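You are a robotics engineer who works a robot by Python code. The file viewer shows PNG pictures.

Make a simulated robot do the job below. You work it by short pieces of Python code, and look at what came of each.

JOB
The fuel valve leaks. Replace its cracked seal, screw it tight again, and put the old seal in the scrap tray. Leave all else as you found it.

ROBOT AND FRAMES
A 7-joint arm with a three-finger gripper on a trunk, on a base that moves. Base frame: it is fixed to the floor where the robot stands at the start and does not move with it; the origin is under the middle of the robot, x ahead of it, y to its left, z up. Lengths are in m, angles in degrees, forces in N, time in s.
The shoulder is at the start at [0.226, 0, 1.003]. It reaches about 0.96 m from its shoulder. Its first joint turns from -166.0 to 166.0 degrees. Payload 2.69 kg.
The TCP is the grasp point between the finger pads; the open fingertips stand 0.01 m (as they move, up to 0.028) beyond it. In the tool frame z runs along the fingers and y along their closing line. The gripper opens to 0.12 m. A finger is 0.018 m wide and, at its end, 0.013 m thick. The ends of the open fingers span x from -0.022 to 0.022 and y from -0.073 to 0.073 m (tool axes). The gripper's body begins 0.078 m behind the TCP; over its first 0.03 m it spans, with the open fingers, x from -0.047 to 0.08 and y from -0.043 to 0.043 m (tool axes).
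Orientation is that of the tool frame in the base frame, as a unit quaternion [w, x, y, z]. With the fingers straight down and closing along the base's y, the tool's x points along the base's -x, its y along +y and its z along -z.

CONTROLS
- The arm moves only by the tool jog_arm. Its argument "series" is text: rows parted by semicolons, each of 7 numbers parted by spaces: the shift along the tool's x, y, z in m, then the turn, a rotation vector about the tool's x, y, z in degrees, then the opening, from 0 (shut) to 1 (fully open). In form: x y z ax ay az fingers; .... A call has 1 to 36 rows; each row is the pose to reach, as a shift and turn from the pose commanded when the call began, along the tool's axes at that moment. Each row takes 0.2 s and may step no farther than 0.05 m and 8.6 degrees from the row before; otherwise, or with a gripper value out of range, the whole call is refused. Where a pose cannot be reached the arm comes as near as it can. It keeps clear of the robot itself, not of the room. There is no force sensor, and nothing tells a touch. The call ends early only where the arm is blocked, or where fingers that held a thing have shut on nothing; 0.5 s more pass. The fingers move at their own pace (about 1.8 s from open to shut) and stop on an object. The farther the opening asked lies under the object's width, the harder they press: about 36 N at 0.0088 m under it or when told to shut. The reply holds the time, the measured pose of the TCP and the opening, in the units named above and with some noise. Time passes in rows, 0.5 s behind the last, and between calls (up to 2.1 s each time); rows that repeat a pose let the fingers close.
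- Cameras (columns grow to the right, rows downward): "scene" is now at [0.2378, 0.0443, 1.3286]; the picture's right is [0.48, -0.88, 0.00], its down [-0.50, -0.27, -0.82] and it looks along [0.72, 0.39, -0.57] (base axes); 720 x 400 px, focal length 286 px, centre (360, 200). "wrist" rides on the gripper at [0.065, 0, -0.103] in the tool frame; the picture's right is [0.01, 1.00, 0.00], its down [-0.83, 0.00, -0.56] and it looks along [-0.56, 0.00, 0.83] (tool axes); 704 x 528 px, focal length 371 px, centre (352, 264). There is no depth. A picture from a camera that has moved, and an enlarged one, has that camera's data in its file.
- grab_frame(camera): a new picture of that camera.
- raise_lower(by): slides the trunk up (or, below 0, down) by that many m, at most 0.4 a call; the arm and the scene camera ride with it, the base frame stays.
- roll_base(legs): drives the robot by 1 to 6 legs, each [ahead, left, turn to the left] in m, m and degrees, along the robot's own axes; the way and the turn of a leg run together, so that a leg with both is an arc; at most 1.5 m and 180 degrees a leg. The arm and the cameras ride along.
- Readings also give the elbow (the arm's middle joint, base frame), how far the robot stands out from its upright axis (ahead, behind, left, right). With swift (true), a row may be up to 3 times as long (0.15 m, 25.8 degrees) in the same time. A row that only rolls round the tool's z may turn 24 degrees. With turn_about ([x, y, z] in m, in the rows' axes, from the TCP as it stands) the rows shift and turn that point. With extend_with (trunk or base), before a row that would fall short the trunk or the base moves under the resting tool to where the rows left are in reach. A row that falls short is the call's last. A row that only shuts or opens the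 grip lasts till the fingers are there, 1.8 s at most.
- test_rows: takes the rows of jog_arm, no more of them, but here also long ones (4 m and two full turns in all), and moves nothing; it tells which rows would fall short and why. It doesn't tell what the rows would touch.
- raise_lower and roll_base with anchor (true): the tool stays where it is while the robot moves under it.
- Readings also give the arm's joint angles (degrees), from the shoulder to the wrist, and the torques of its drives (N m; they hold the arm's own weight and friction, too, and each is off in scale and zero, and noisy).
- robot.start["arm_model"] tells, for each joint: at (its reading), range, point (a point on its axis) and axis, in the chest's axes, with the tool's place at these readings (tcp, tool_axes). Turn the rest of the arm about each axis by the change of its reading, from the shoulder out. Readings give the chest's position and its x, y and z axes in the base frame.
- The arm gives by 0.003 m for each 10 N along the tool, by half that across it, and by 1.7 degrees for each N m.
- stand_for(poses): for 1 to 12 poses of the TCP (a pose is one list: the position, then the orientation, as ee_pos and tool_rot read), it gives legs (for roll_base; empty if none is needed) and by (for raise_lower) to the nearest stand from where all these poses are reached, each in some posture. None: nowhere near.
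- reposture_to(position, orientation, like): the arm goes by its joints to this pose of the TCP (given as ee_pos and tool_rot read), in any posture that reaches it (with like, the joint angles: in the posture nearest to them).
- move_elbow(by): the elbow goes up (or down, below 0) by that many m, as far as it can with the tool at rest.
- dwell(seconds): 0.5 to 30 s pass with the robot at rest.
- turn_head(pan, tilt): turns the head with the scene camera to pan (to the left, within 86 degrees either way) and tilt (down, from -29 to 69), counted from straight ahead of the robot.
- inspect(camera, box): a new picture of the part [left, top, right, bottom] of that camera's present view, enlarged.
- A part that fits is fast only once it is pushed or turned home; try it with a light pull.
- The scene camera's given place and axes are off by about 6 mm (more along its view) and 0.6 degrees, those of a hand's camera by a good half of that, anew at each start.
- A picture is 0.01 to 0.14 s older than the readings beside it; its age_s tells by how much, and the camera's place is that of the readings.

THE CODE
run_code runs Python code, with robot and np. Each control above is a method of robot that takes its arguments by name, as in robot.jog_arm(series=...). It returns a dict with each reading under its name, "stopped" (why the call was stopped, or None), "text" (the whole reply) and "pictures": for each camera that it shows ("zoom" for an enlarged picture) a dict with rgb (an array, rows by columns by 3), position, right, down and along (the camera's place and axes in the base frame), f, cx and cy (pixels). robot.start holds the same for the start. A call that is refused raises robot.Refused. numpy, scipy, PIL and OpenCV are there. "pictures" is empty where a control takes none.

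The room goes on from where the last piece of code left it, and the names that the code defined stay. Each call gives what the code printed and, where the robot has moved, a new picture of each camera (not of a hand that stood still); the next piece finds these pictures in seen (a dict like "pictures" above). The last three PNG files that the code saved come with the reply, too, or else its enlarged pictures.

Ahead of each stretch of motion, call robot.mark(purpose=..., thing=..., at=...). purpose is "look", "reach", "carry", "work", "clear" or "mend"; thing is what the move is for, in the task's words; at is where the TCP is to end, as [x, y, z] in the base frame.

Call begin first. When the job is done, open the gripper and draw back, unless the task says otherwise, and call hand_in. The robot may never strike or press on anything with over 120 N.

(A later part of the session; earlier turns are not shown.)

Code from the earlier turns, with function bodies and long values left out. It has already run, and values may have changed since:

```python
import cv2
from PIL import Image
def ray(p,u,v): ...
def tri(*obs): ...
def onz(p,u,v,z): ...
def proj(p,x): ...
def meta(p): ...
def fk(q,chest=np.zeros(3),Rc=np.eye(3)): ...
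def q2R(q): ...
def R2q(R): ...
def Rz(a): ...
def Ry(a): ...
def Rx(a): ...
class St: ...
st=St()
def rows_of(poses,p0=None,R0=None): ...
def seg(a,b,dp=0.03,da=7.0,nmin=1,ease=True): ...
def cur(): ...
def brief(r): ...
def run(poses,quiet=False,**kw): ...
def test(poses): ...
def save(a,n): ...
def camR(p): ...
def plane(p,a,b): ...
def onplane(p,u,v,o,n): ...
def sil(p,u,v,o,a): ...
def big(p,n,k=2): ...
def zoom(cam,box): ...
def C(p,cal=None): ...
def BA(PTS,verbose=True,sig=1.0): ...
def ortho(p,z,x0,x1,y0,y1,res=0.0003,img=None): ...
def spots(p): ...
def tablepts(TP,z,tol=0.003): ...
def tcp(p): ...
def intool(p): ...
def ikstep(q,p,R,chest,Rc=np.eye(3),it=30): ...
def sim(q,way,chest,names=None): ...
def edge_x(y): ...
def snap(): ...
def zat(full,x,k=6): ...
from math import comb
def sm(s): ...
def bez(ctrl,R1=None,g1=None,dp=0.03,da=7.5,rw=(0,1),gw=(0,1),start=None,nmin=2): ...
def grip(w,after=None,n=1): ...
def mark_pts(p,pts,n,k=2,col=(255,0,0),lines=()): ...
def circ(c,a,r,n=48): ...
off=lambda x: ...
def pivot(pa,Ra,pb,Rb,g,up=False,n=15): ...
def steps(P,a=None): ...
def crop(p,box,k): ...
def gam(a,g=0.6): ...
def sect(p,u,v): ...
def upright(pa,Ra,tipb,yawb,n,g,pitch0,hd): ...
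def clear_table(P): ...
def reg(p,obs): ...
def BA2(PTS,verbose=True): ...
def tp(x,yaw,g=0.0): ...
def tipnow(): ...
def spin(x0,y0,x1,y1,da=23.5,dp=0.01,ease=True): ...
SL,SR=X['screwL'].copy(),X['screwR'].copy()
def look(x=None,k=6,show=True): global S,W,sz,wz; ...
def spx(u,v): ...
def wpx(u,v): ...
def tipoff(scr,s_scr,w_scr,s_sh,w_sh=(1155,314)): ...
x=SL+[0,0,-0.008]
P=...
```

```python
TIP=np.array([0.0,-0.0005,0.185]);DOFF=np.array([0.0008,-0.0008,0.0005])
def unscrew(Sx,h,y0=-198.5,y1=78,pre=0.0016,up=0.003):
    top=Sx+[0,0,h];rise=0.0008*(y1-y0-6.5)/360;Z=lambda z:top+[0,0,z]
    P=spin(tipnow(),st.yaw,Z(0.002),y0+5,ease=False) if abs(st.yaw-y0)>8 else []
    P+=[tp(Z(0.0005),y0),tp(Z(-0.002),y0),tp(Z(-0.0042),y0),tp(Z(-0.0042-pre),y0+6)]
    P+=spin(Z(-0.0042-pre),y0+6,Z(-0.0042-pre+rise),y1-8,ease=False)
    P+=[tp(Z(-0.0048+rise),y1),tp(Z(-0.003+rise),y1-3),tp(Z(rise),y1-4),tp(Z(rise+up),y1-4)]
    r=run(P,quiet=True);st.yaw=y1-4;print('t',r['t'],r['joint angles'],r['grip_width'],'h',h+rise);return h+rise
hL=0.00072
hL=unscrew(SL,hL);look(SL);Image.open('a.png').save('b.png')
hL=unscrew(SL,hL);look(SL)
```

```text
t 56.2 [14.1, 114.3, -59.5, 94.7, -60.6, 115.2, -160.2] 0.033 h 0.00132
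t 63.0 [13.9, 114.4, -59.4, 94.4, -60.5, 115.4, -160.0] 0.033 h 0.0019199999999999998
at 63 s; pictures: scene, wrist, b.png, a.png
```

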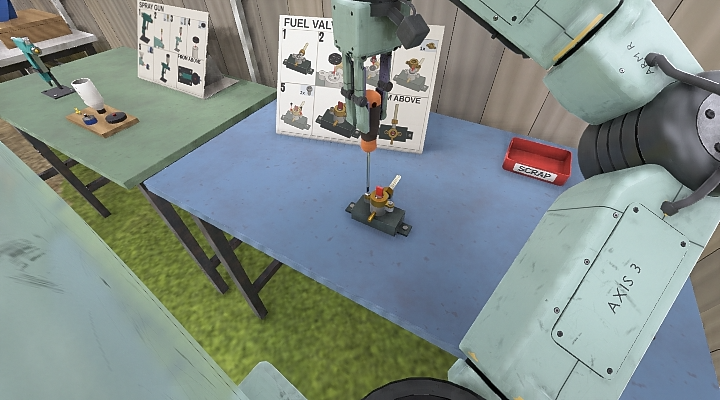

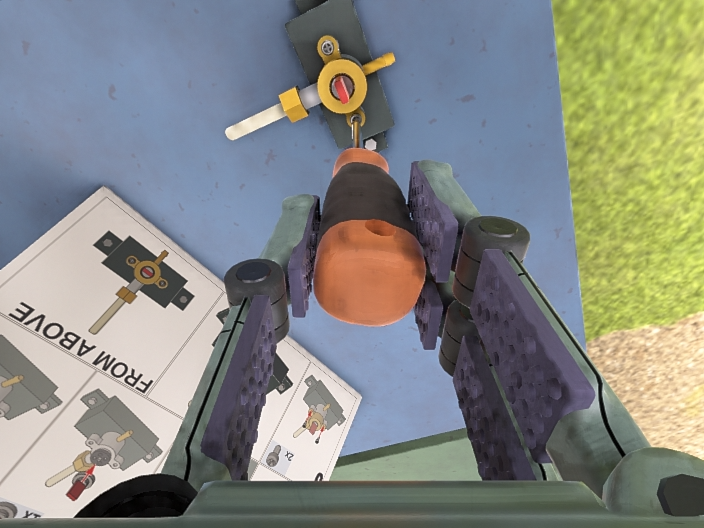

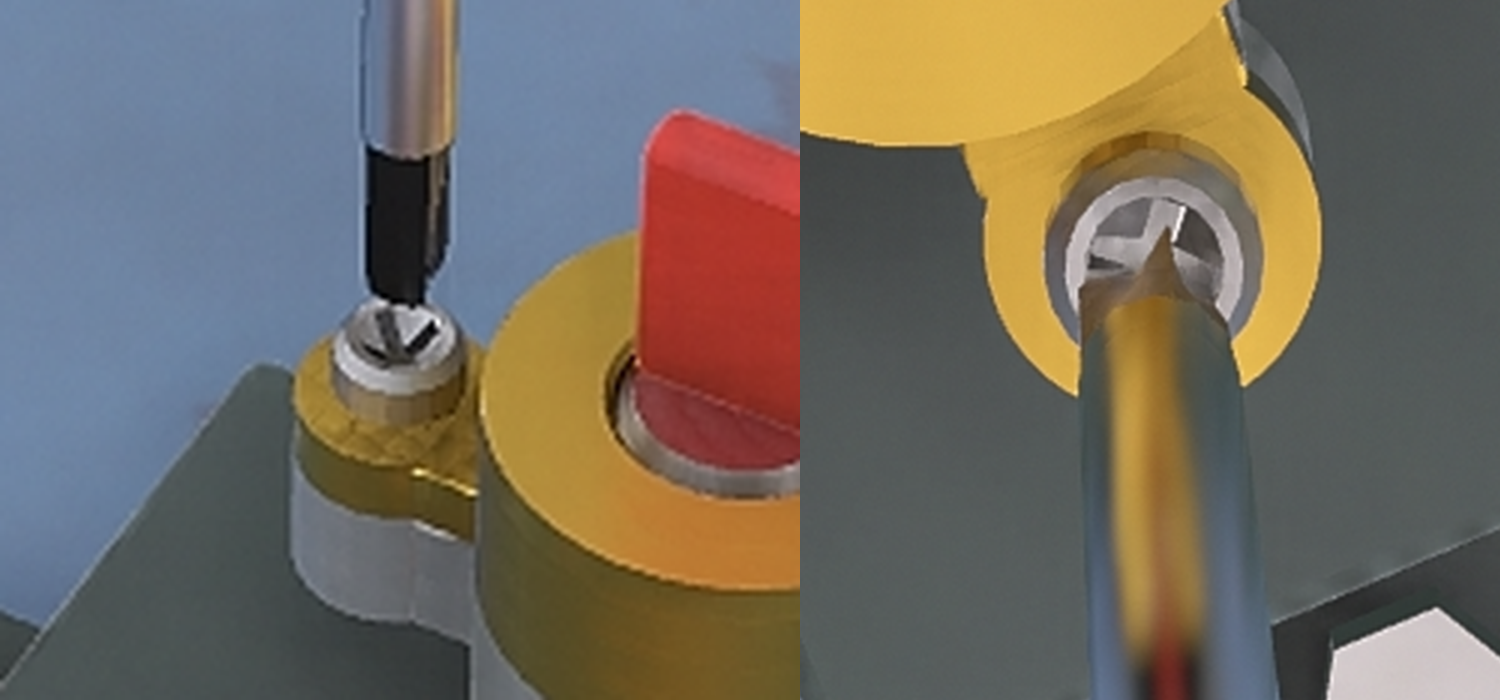

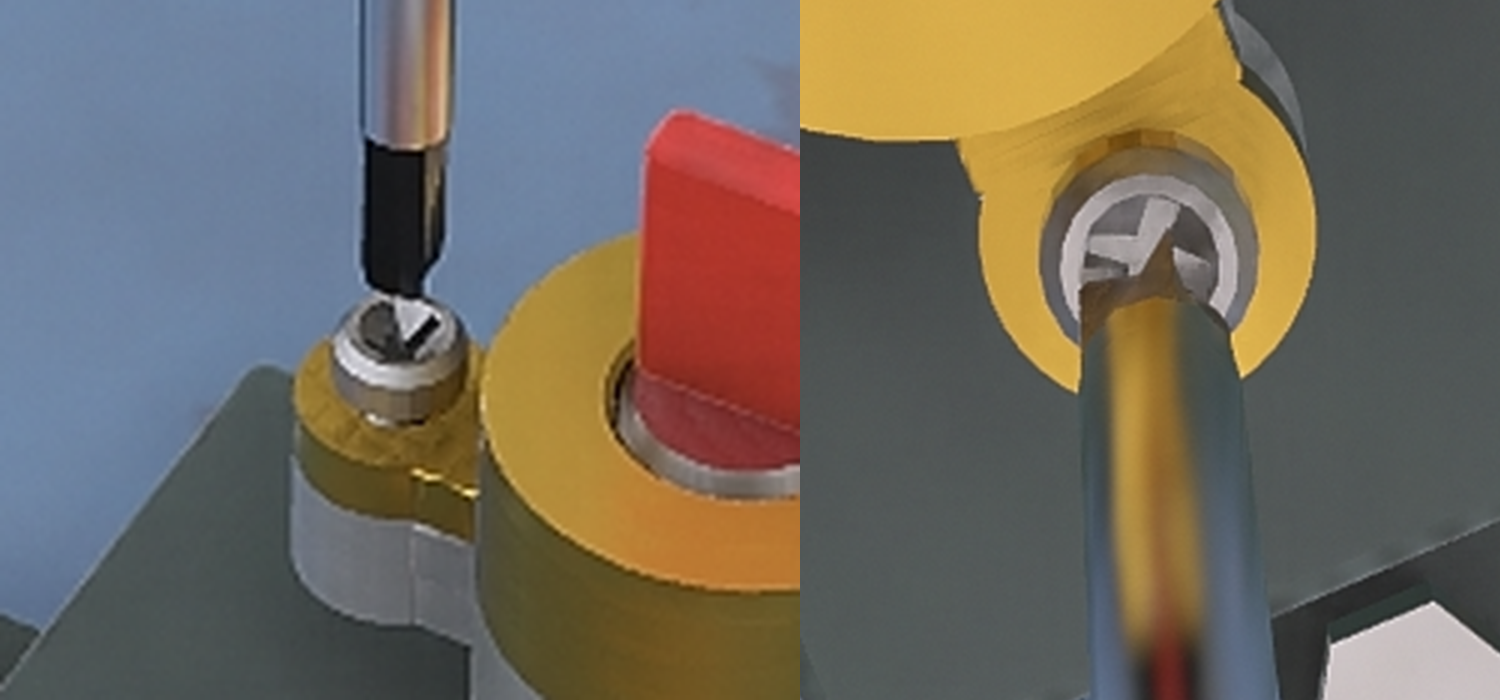

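```python
HIST=[]
def hist(x):
    u,v=proj(C(sz),x);M=np.array([[8,0,200-8*(u-0.5)],[0,8,360-8*(v-0.5)]],np.float32)
    a=cv2.warpAffine(np.ascontiguousarray(sz['rgb']),M,(400,640),flags=cv2.INTER_CUBIC);HIST.append(a)
    b=np.hstack(HIST[-4:]).copy()
    for k in range(0,640,40): b[k,::8]=(0,255,0)
    save(b,'h.png')
hist(SL)
hL=unscrew(SL,hL);look(SL);hist(SL)
```

```text
t 69.6 [14.0, 114.3, -59.5, 94.4, -60.5, 115.4, -160.1] 0.033 h 0.0025199999999999997
at 70 s; pictures: scene, wrist, a.png, h.png
```

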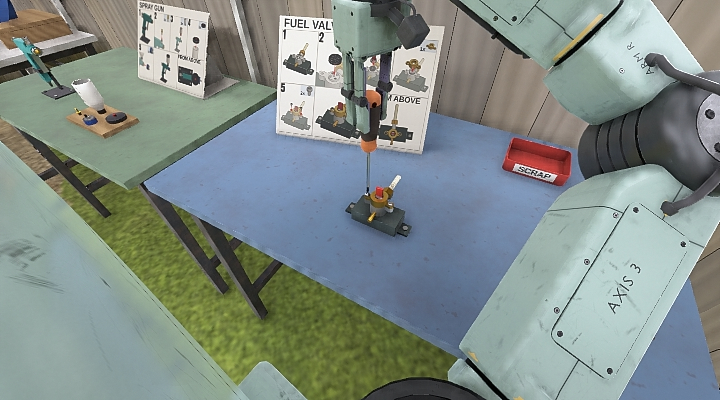

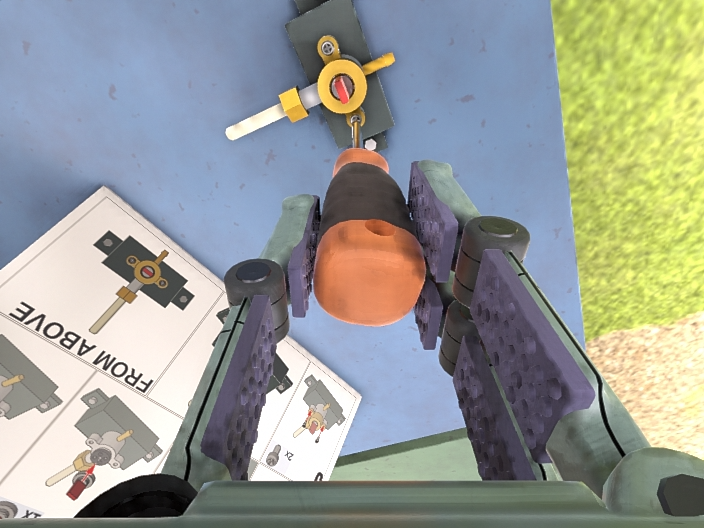

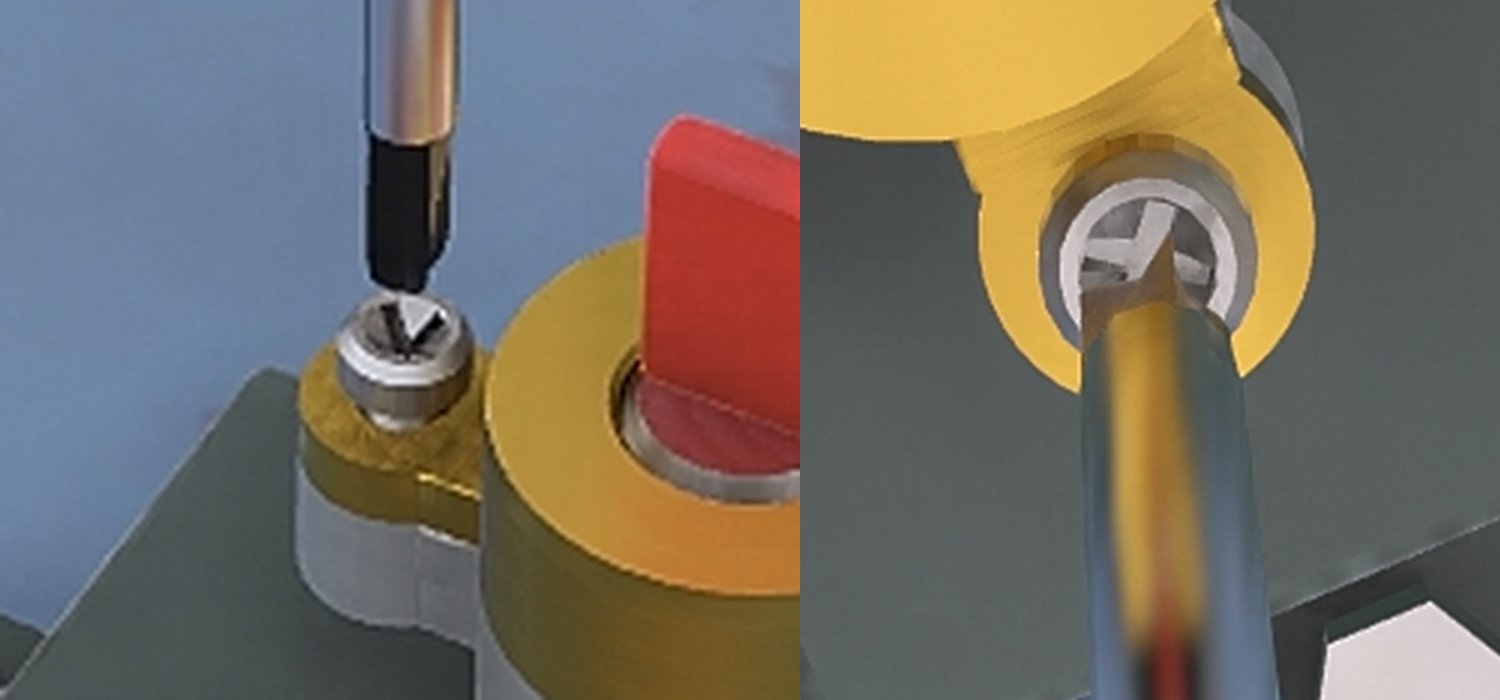

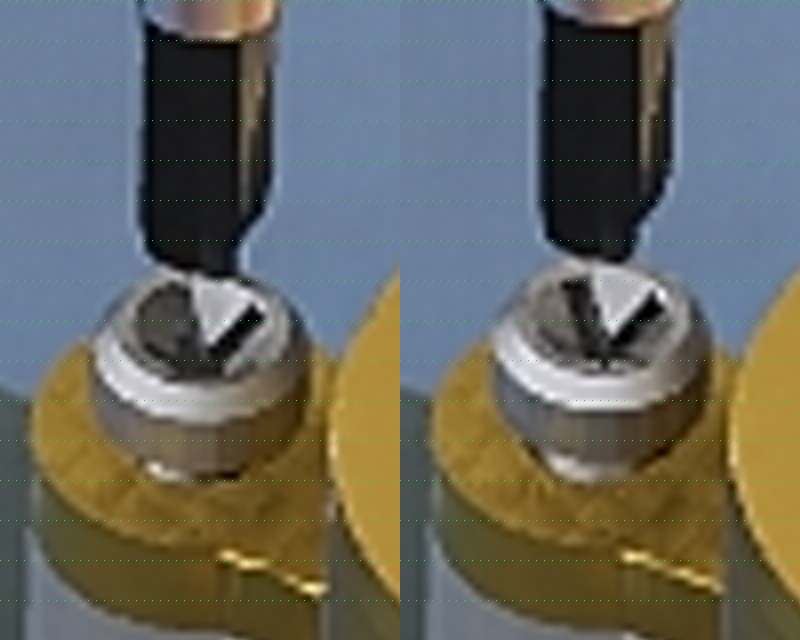

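```python
hL=unscrew(SL,hL);look(SL);hist(SL)
```

```text
t 76.4 [14.0, 114.7, -59.6, 94.2, -60.3, 115.3, -160.3] 0.033 h 0.0031199999999999995
at 76 s; pictures: scene, wrist, a.png, h.png
```

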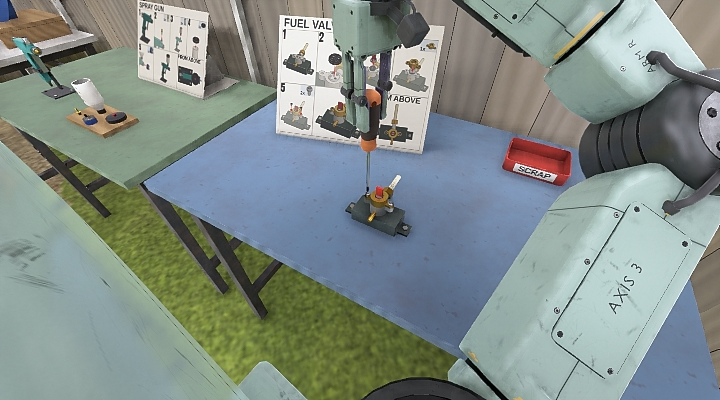

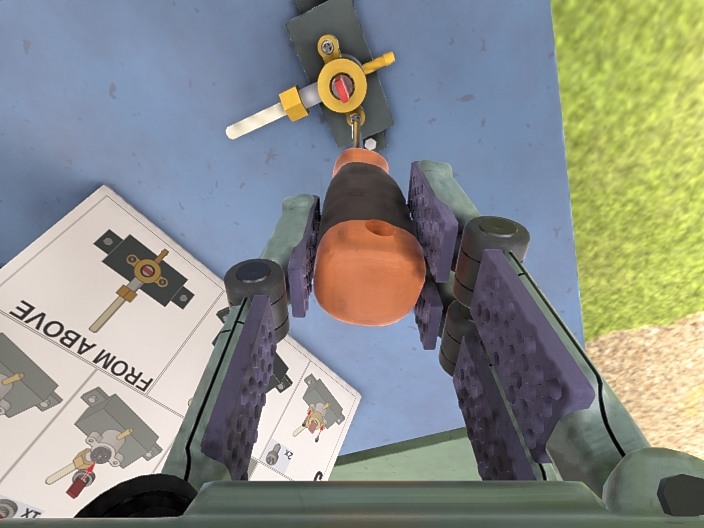

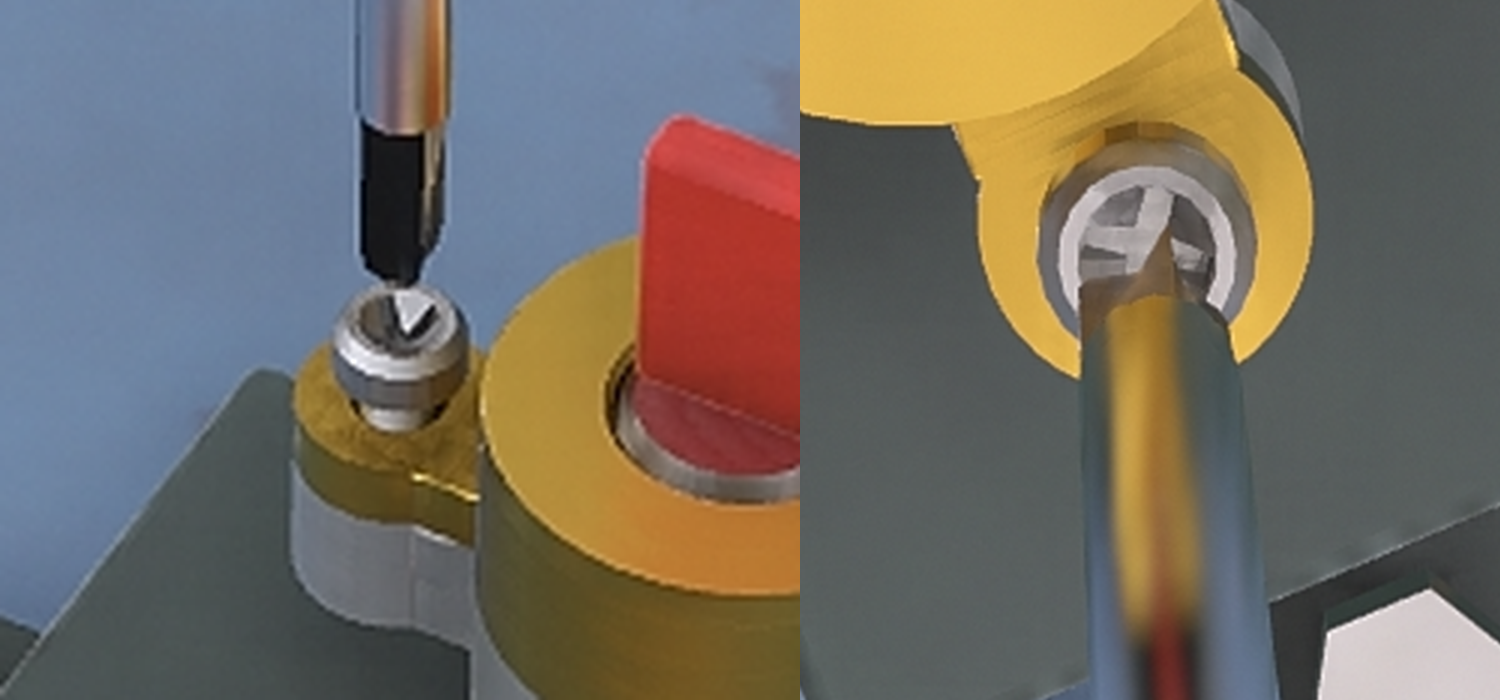

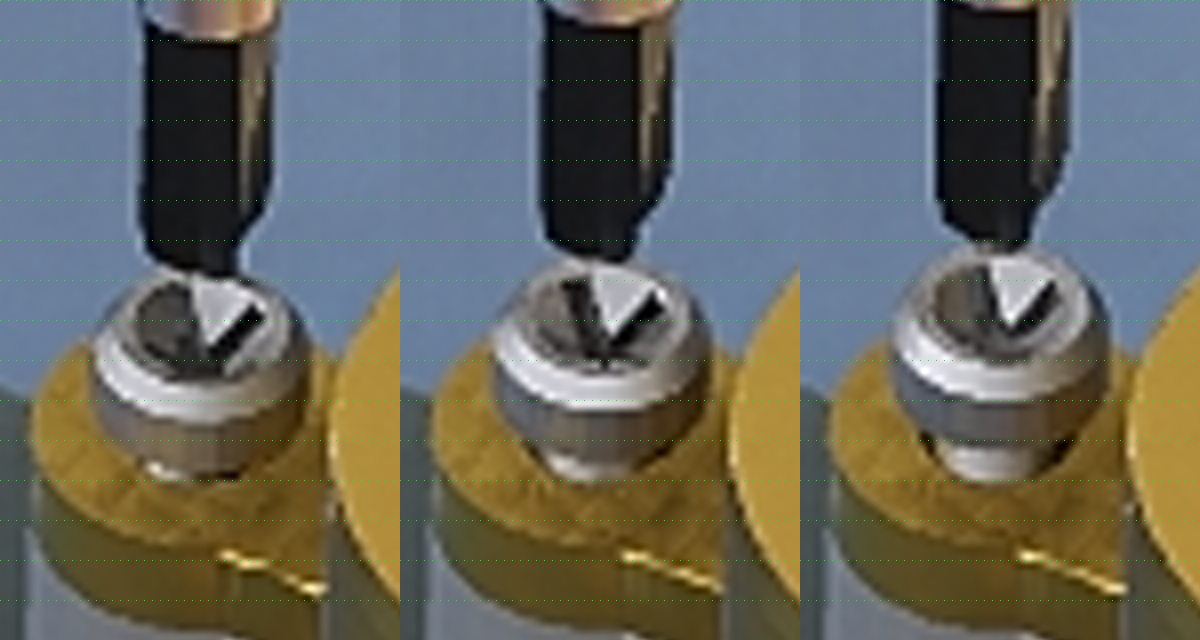

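```python
TIP[0]=0.0002
hL=unscrew(SL,hL,y0=-197,pre=0.001);look(SL);hist(SL)
```

```text
t 83.1 [14.2, 114.8, -59.6, 94.1, -60.1, 115.1, -160.4] 0.033 h 0.0037166666666666663
at 83 s; pictures: scene, wrist, a.png, h.png
```

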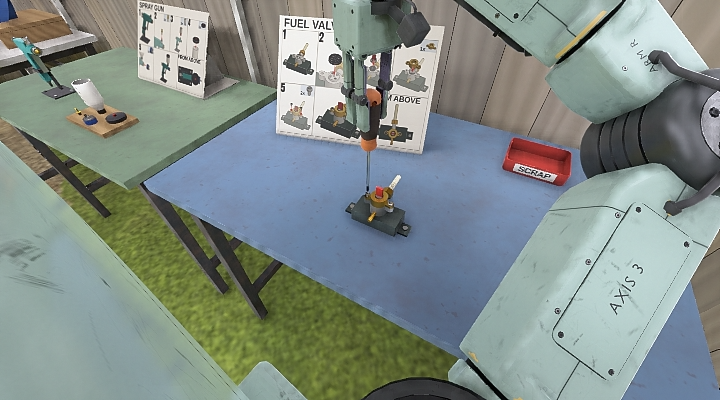

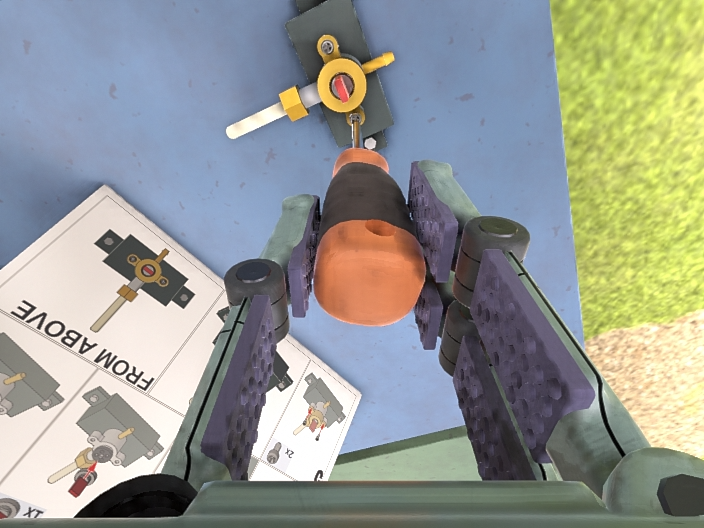

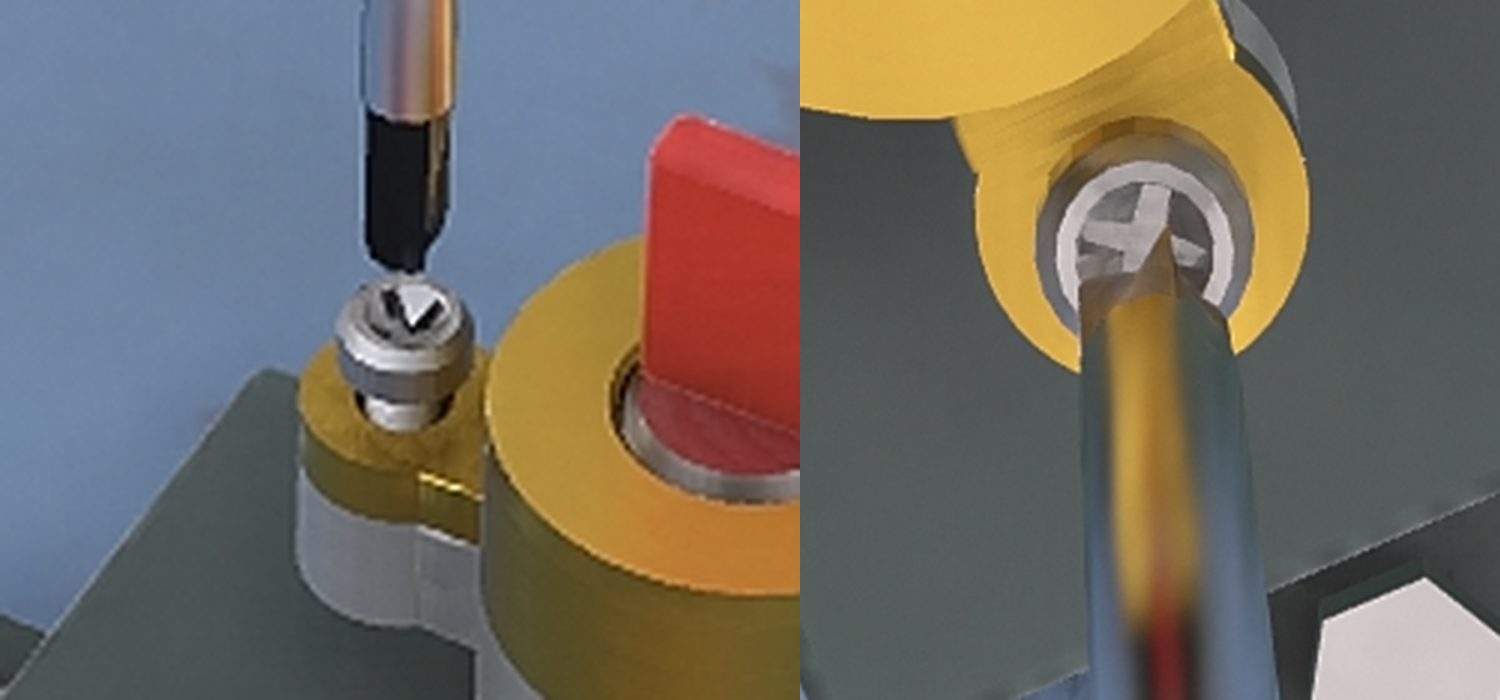

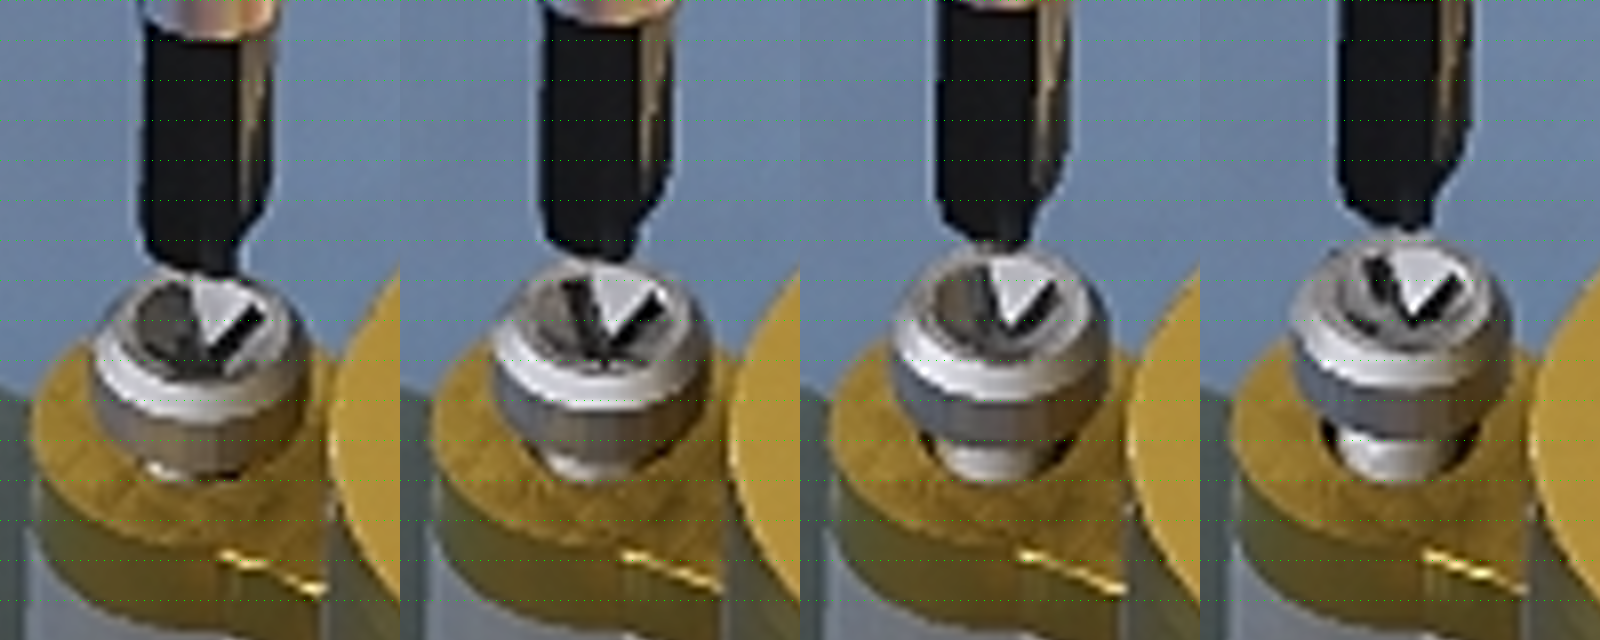

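```python
hL=unscrew(SL,hL,y0=-197,pre=0.001);look(SL);hist(SL)
```

```text
t 89.9 [14.1, 115.0, -59.6, 93.7, -59.9, 115.3, -160.4] 0.033 h 0.004313333333333333
at 90 s; pictures: scene, wrist, a.png, h.png
```

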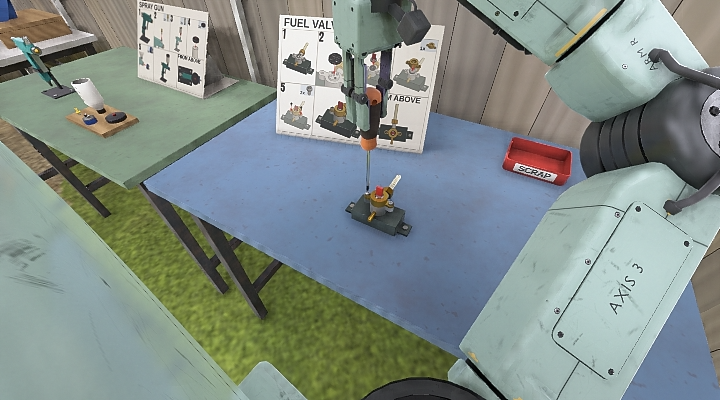

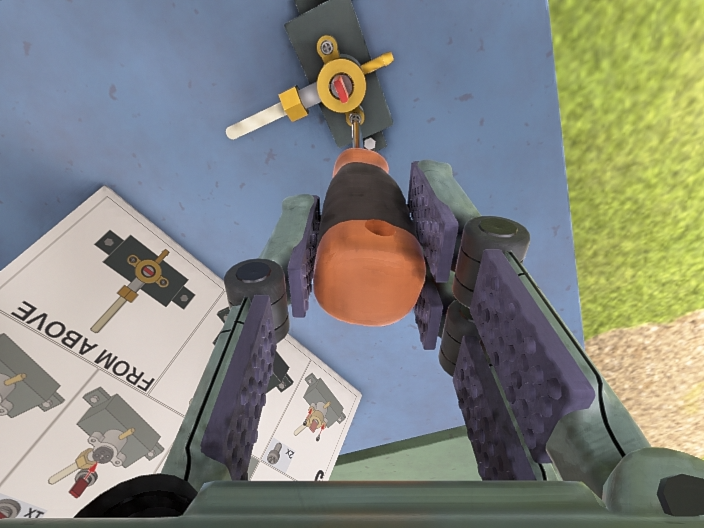

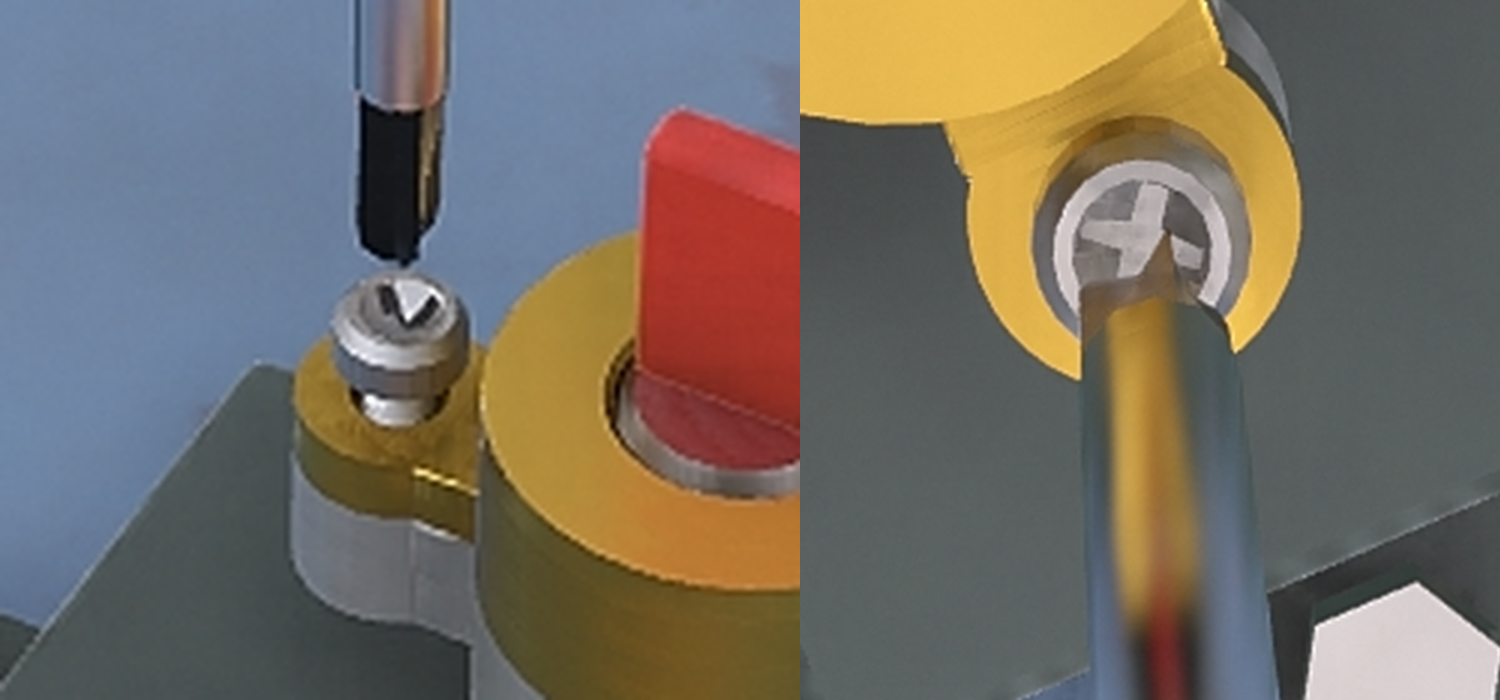

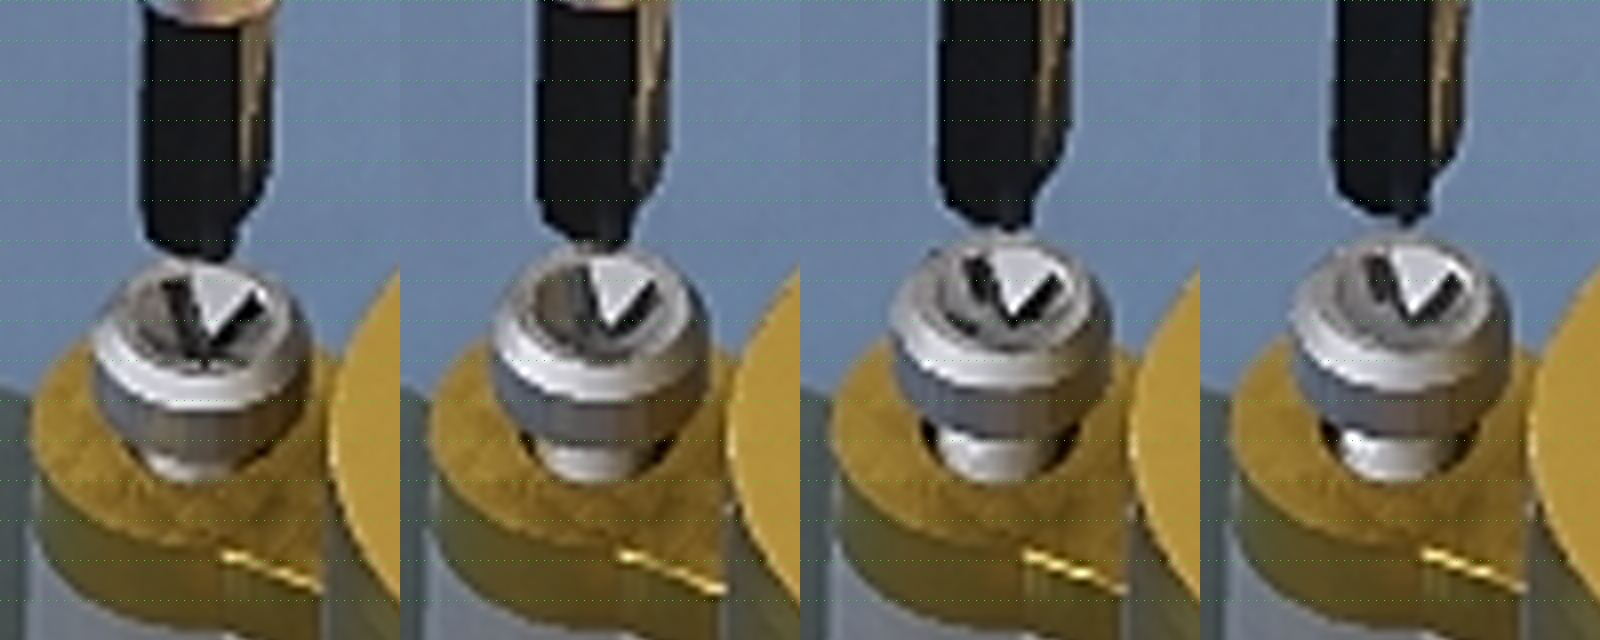

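```python
sL_free=sz;wL_free=wz
def hop(Sx,h,yaw,zend=0.004):
    x0=tipnow();y0=st.yaw;sg=np.sign(yaw-y0);x1=Sx+[0,0,0.017];mid=(SL+SR)/2+[-0.026,-0.003,0.03]
    Pc=np.array([x0,x0+[0,0,0.022],mid+[-0.02,0,0],x1+[0,0,0.006],x1]);n=8
    dy=min(8*n,abs(yaw-y0))*sg
    P=[tp(sum(comb(4,i)*s**i*(1-s)**(4-i)*Pc[i] for i in range(5)),y0+dy*s) for s in np.arange(1,n+1)/n]
    for p,R,g in P:
        x=p+R@TIP+DOFF;d=np.linalg.norm((x-(SL+SR)/2)[:2]);assert d>0.015 and (x[2]>0.926 or d>0.024),(d,x)
    return P+spin(x1,y0+dy,Sx+[0,0,h+zend],yaw,dp=0.00125,ease=False)
P=hop(SR,0,-249.6)
robot.mark(purpose='reach',thing='right screw',at=P[-1][0].tolist())
r=run(P);st.yaw=-249.6
look(SR)
```

```text
t 94.4 stopped None ee [0.7687, 0.302, 1.1017] rot [0.0, 0.823, -0.568, 0.0] grip 0.033
 q [29.0, 123.8, -63.7, 98.9, -50.9, 106.1, 153.1] tau [-1.33, 9.25, 6.08, -7.09, 0.15, 0.0, 0.07] elbow [0.7062, -0.0341, 1.214] chest [0.3351, 0.0797, 1.0041] base [0.2062, 0.08, 0.1]
 err mm [0.2541 0.1848 0.8469] deg [0.     0.     0.3764]
at 94 s; pictures: scene, wrist, a.png
```

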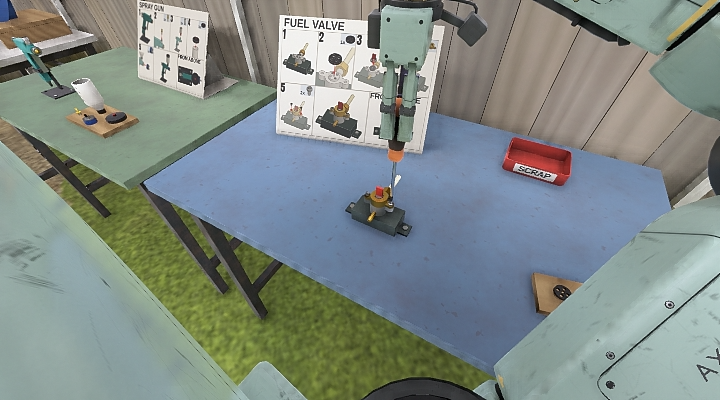

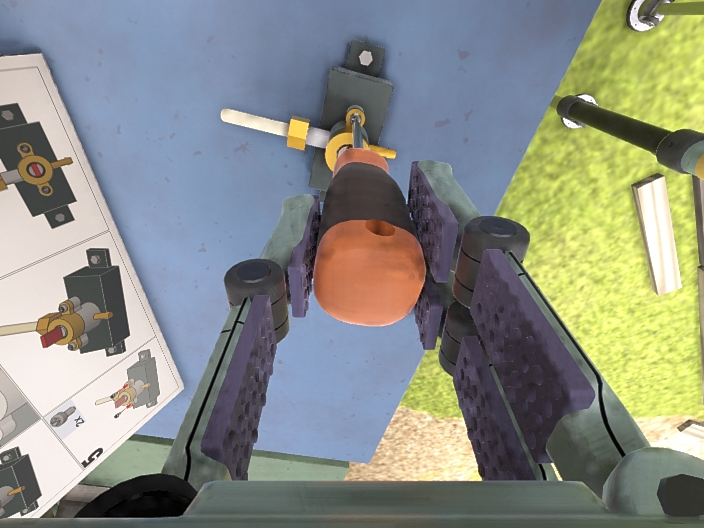

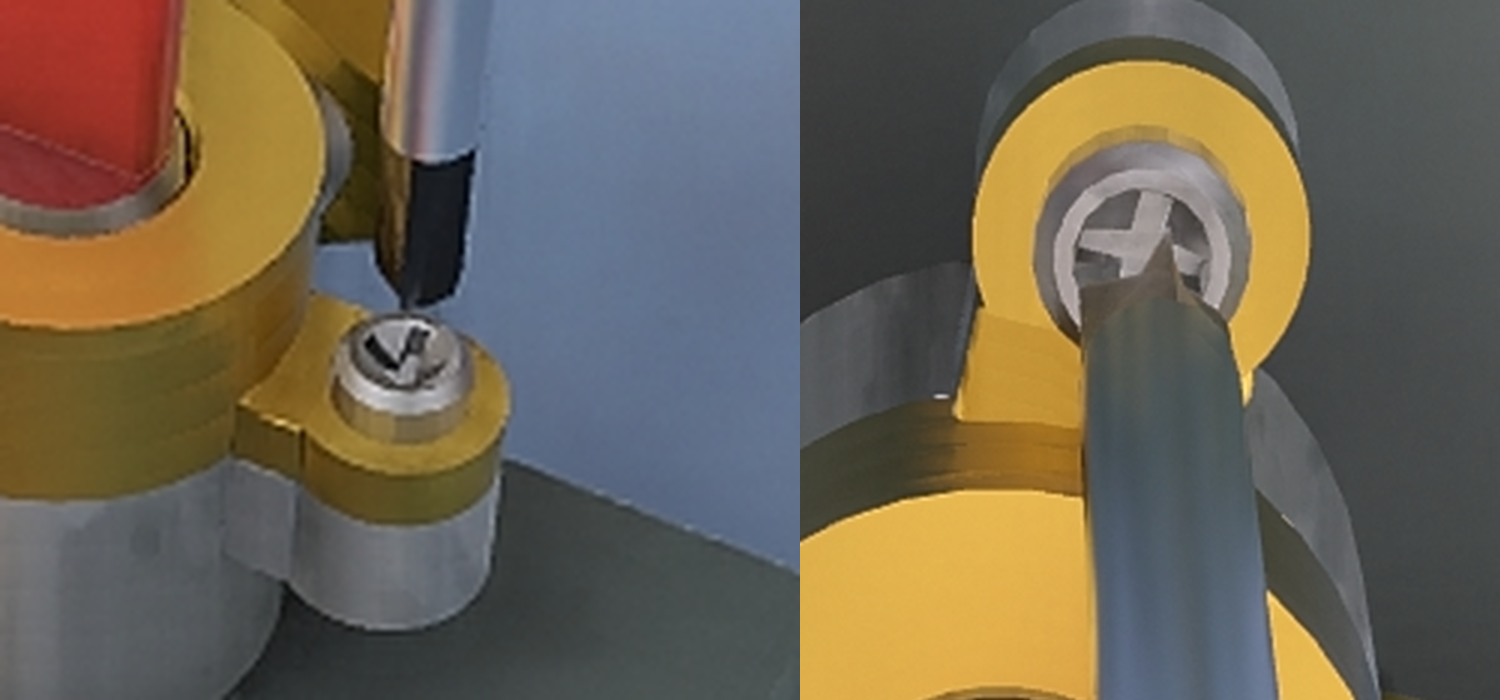

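```python
DOFFL=DOFF.copy()
d=tipoff(SR,(404,351),(1143,256),(420,263),(1154,302));print(d,DOFF)
assert np.linalg.norm(d-DOFF)<0.0015
DOFF=d;DOFF[2]=0.0005
Z=lambda z:SR+[0,0,z];y0=st.yaw
P=[tp(Z(z),y0) for z in(0.0015,-0.0015,-0.0045,-0.0075)]+spin(Z(-0.008),y0,Z(-0.008),y0+32,da=8,ease=False)+spin(Z(-0.008),y0+32,Z(-0.006),y0+62,da=15,ease=False)+spin(Z(-0.006),y0+62,Z(-0.0052),67,ease=False)
P+=[tp(Z(-0.0041),75),tp(Z(-0.0023),72),tp(Z(0.0007),71),tp(Z(0.0037),71)]
robot.mark(purpose='work',thing='right screw',at=P[-1][0].tolist())
HIST=[];hist(SR)
r=run(P);st.yaw=71;hR=0.00071
look(SR);hist(SR)
```

```text
shoulder-screw mm [-0.2352 -0.4094  8.6954] [0.0002, 0.0002]
[ 0.0006 -0.0012  0.0011] [ 0.0008 -0.0008  0.0005]
t 99.7 stopped None ee [0.7689, 0.3025, 1.1016] rot [0.002, -0.582, 0.813, 0.0] grip 0.033
 q [22.5, 113.7, -57.0, 98.9, -58.4, 115.4, -160.3] tau [-1.7, 11.35, 6.3, -5.44, 0.08, 0.06, -0.05] elbow [0.7445, -0.0171, 1.1679] chest [0.3357, 0.0799, 1.0032] base [0.2062, 0.08, 0.1]
 err mm [ 0.0883 -0.0634  1.0469] deg [ 0.1331 -0.1866  0.1953]
at 100 s; pictures: scene, wrist, a.png, h.png
```

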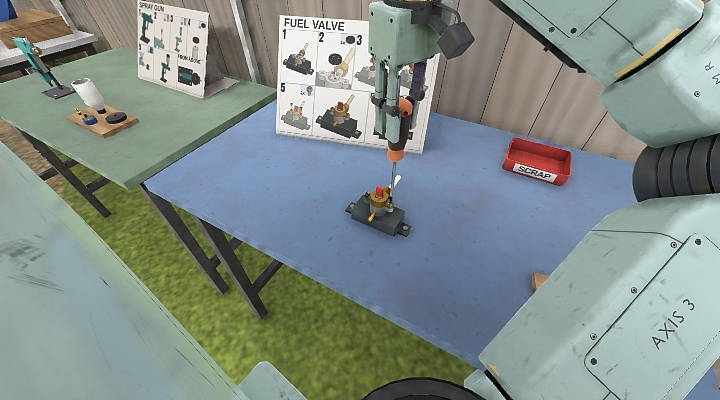

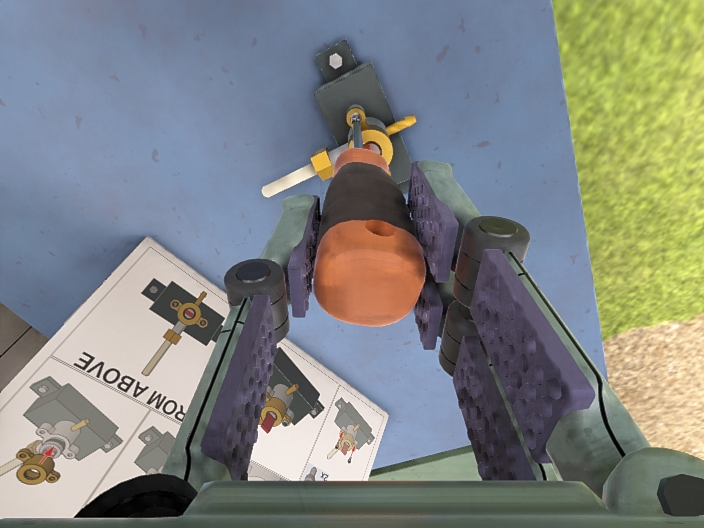

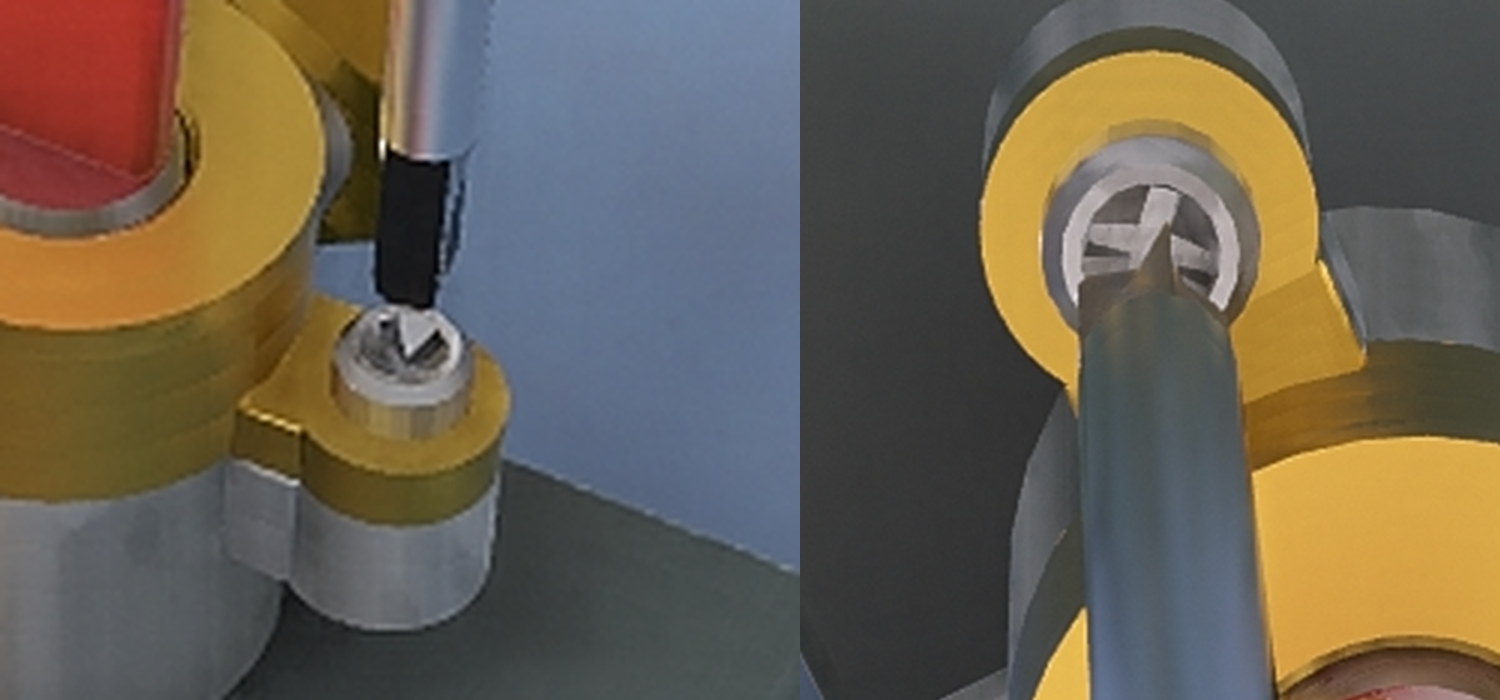

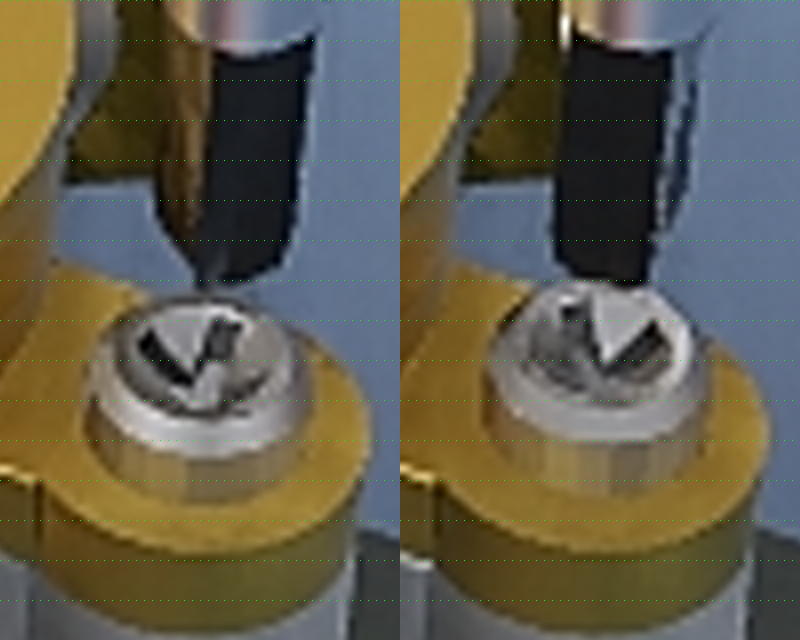

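```python
hR=unscrew(SR,hR,y0=-200,pre=0.0012);look(SR);hist(SR)
for i in range(2):
    hR=unscrew(SR,hR,y0=-197.5,pre=0.0012);look(SR);hist(SR)
```

```text
t 106.5 [22.5, 113.9, -57.0, 98.8, -58.3, 115.4, -163.1] 0.033 h 0.0013133333333333335
t 113.2 [22.6, 113.9, -57.0, 98.9, -58.2, 115.3, -163.1] 0.033 h 0.0019111111111111113
t 120.0 [22.6, 114.0, -57.0, 98.9, -58.2, 115.3, -163.1] 0.033 h 0.002508888888888889
at 120 s; pictures: scene, wrist, a.png, h.png
```

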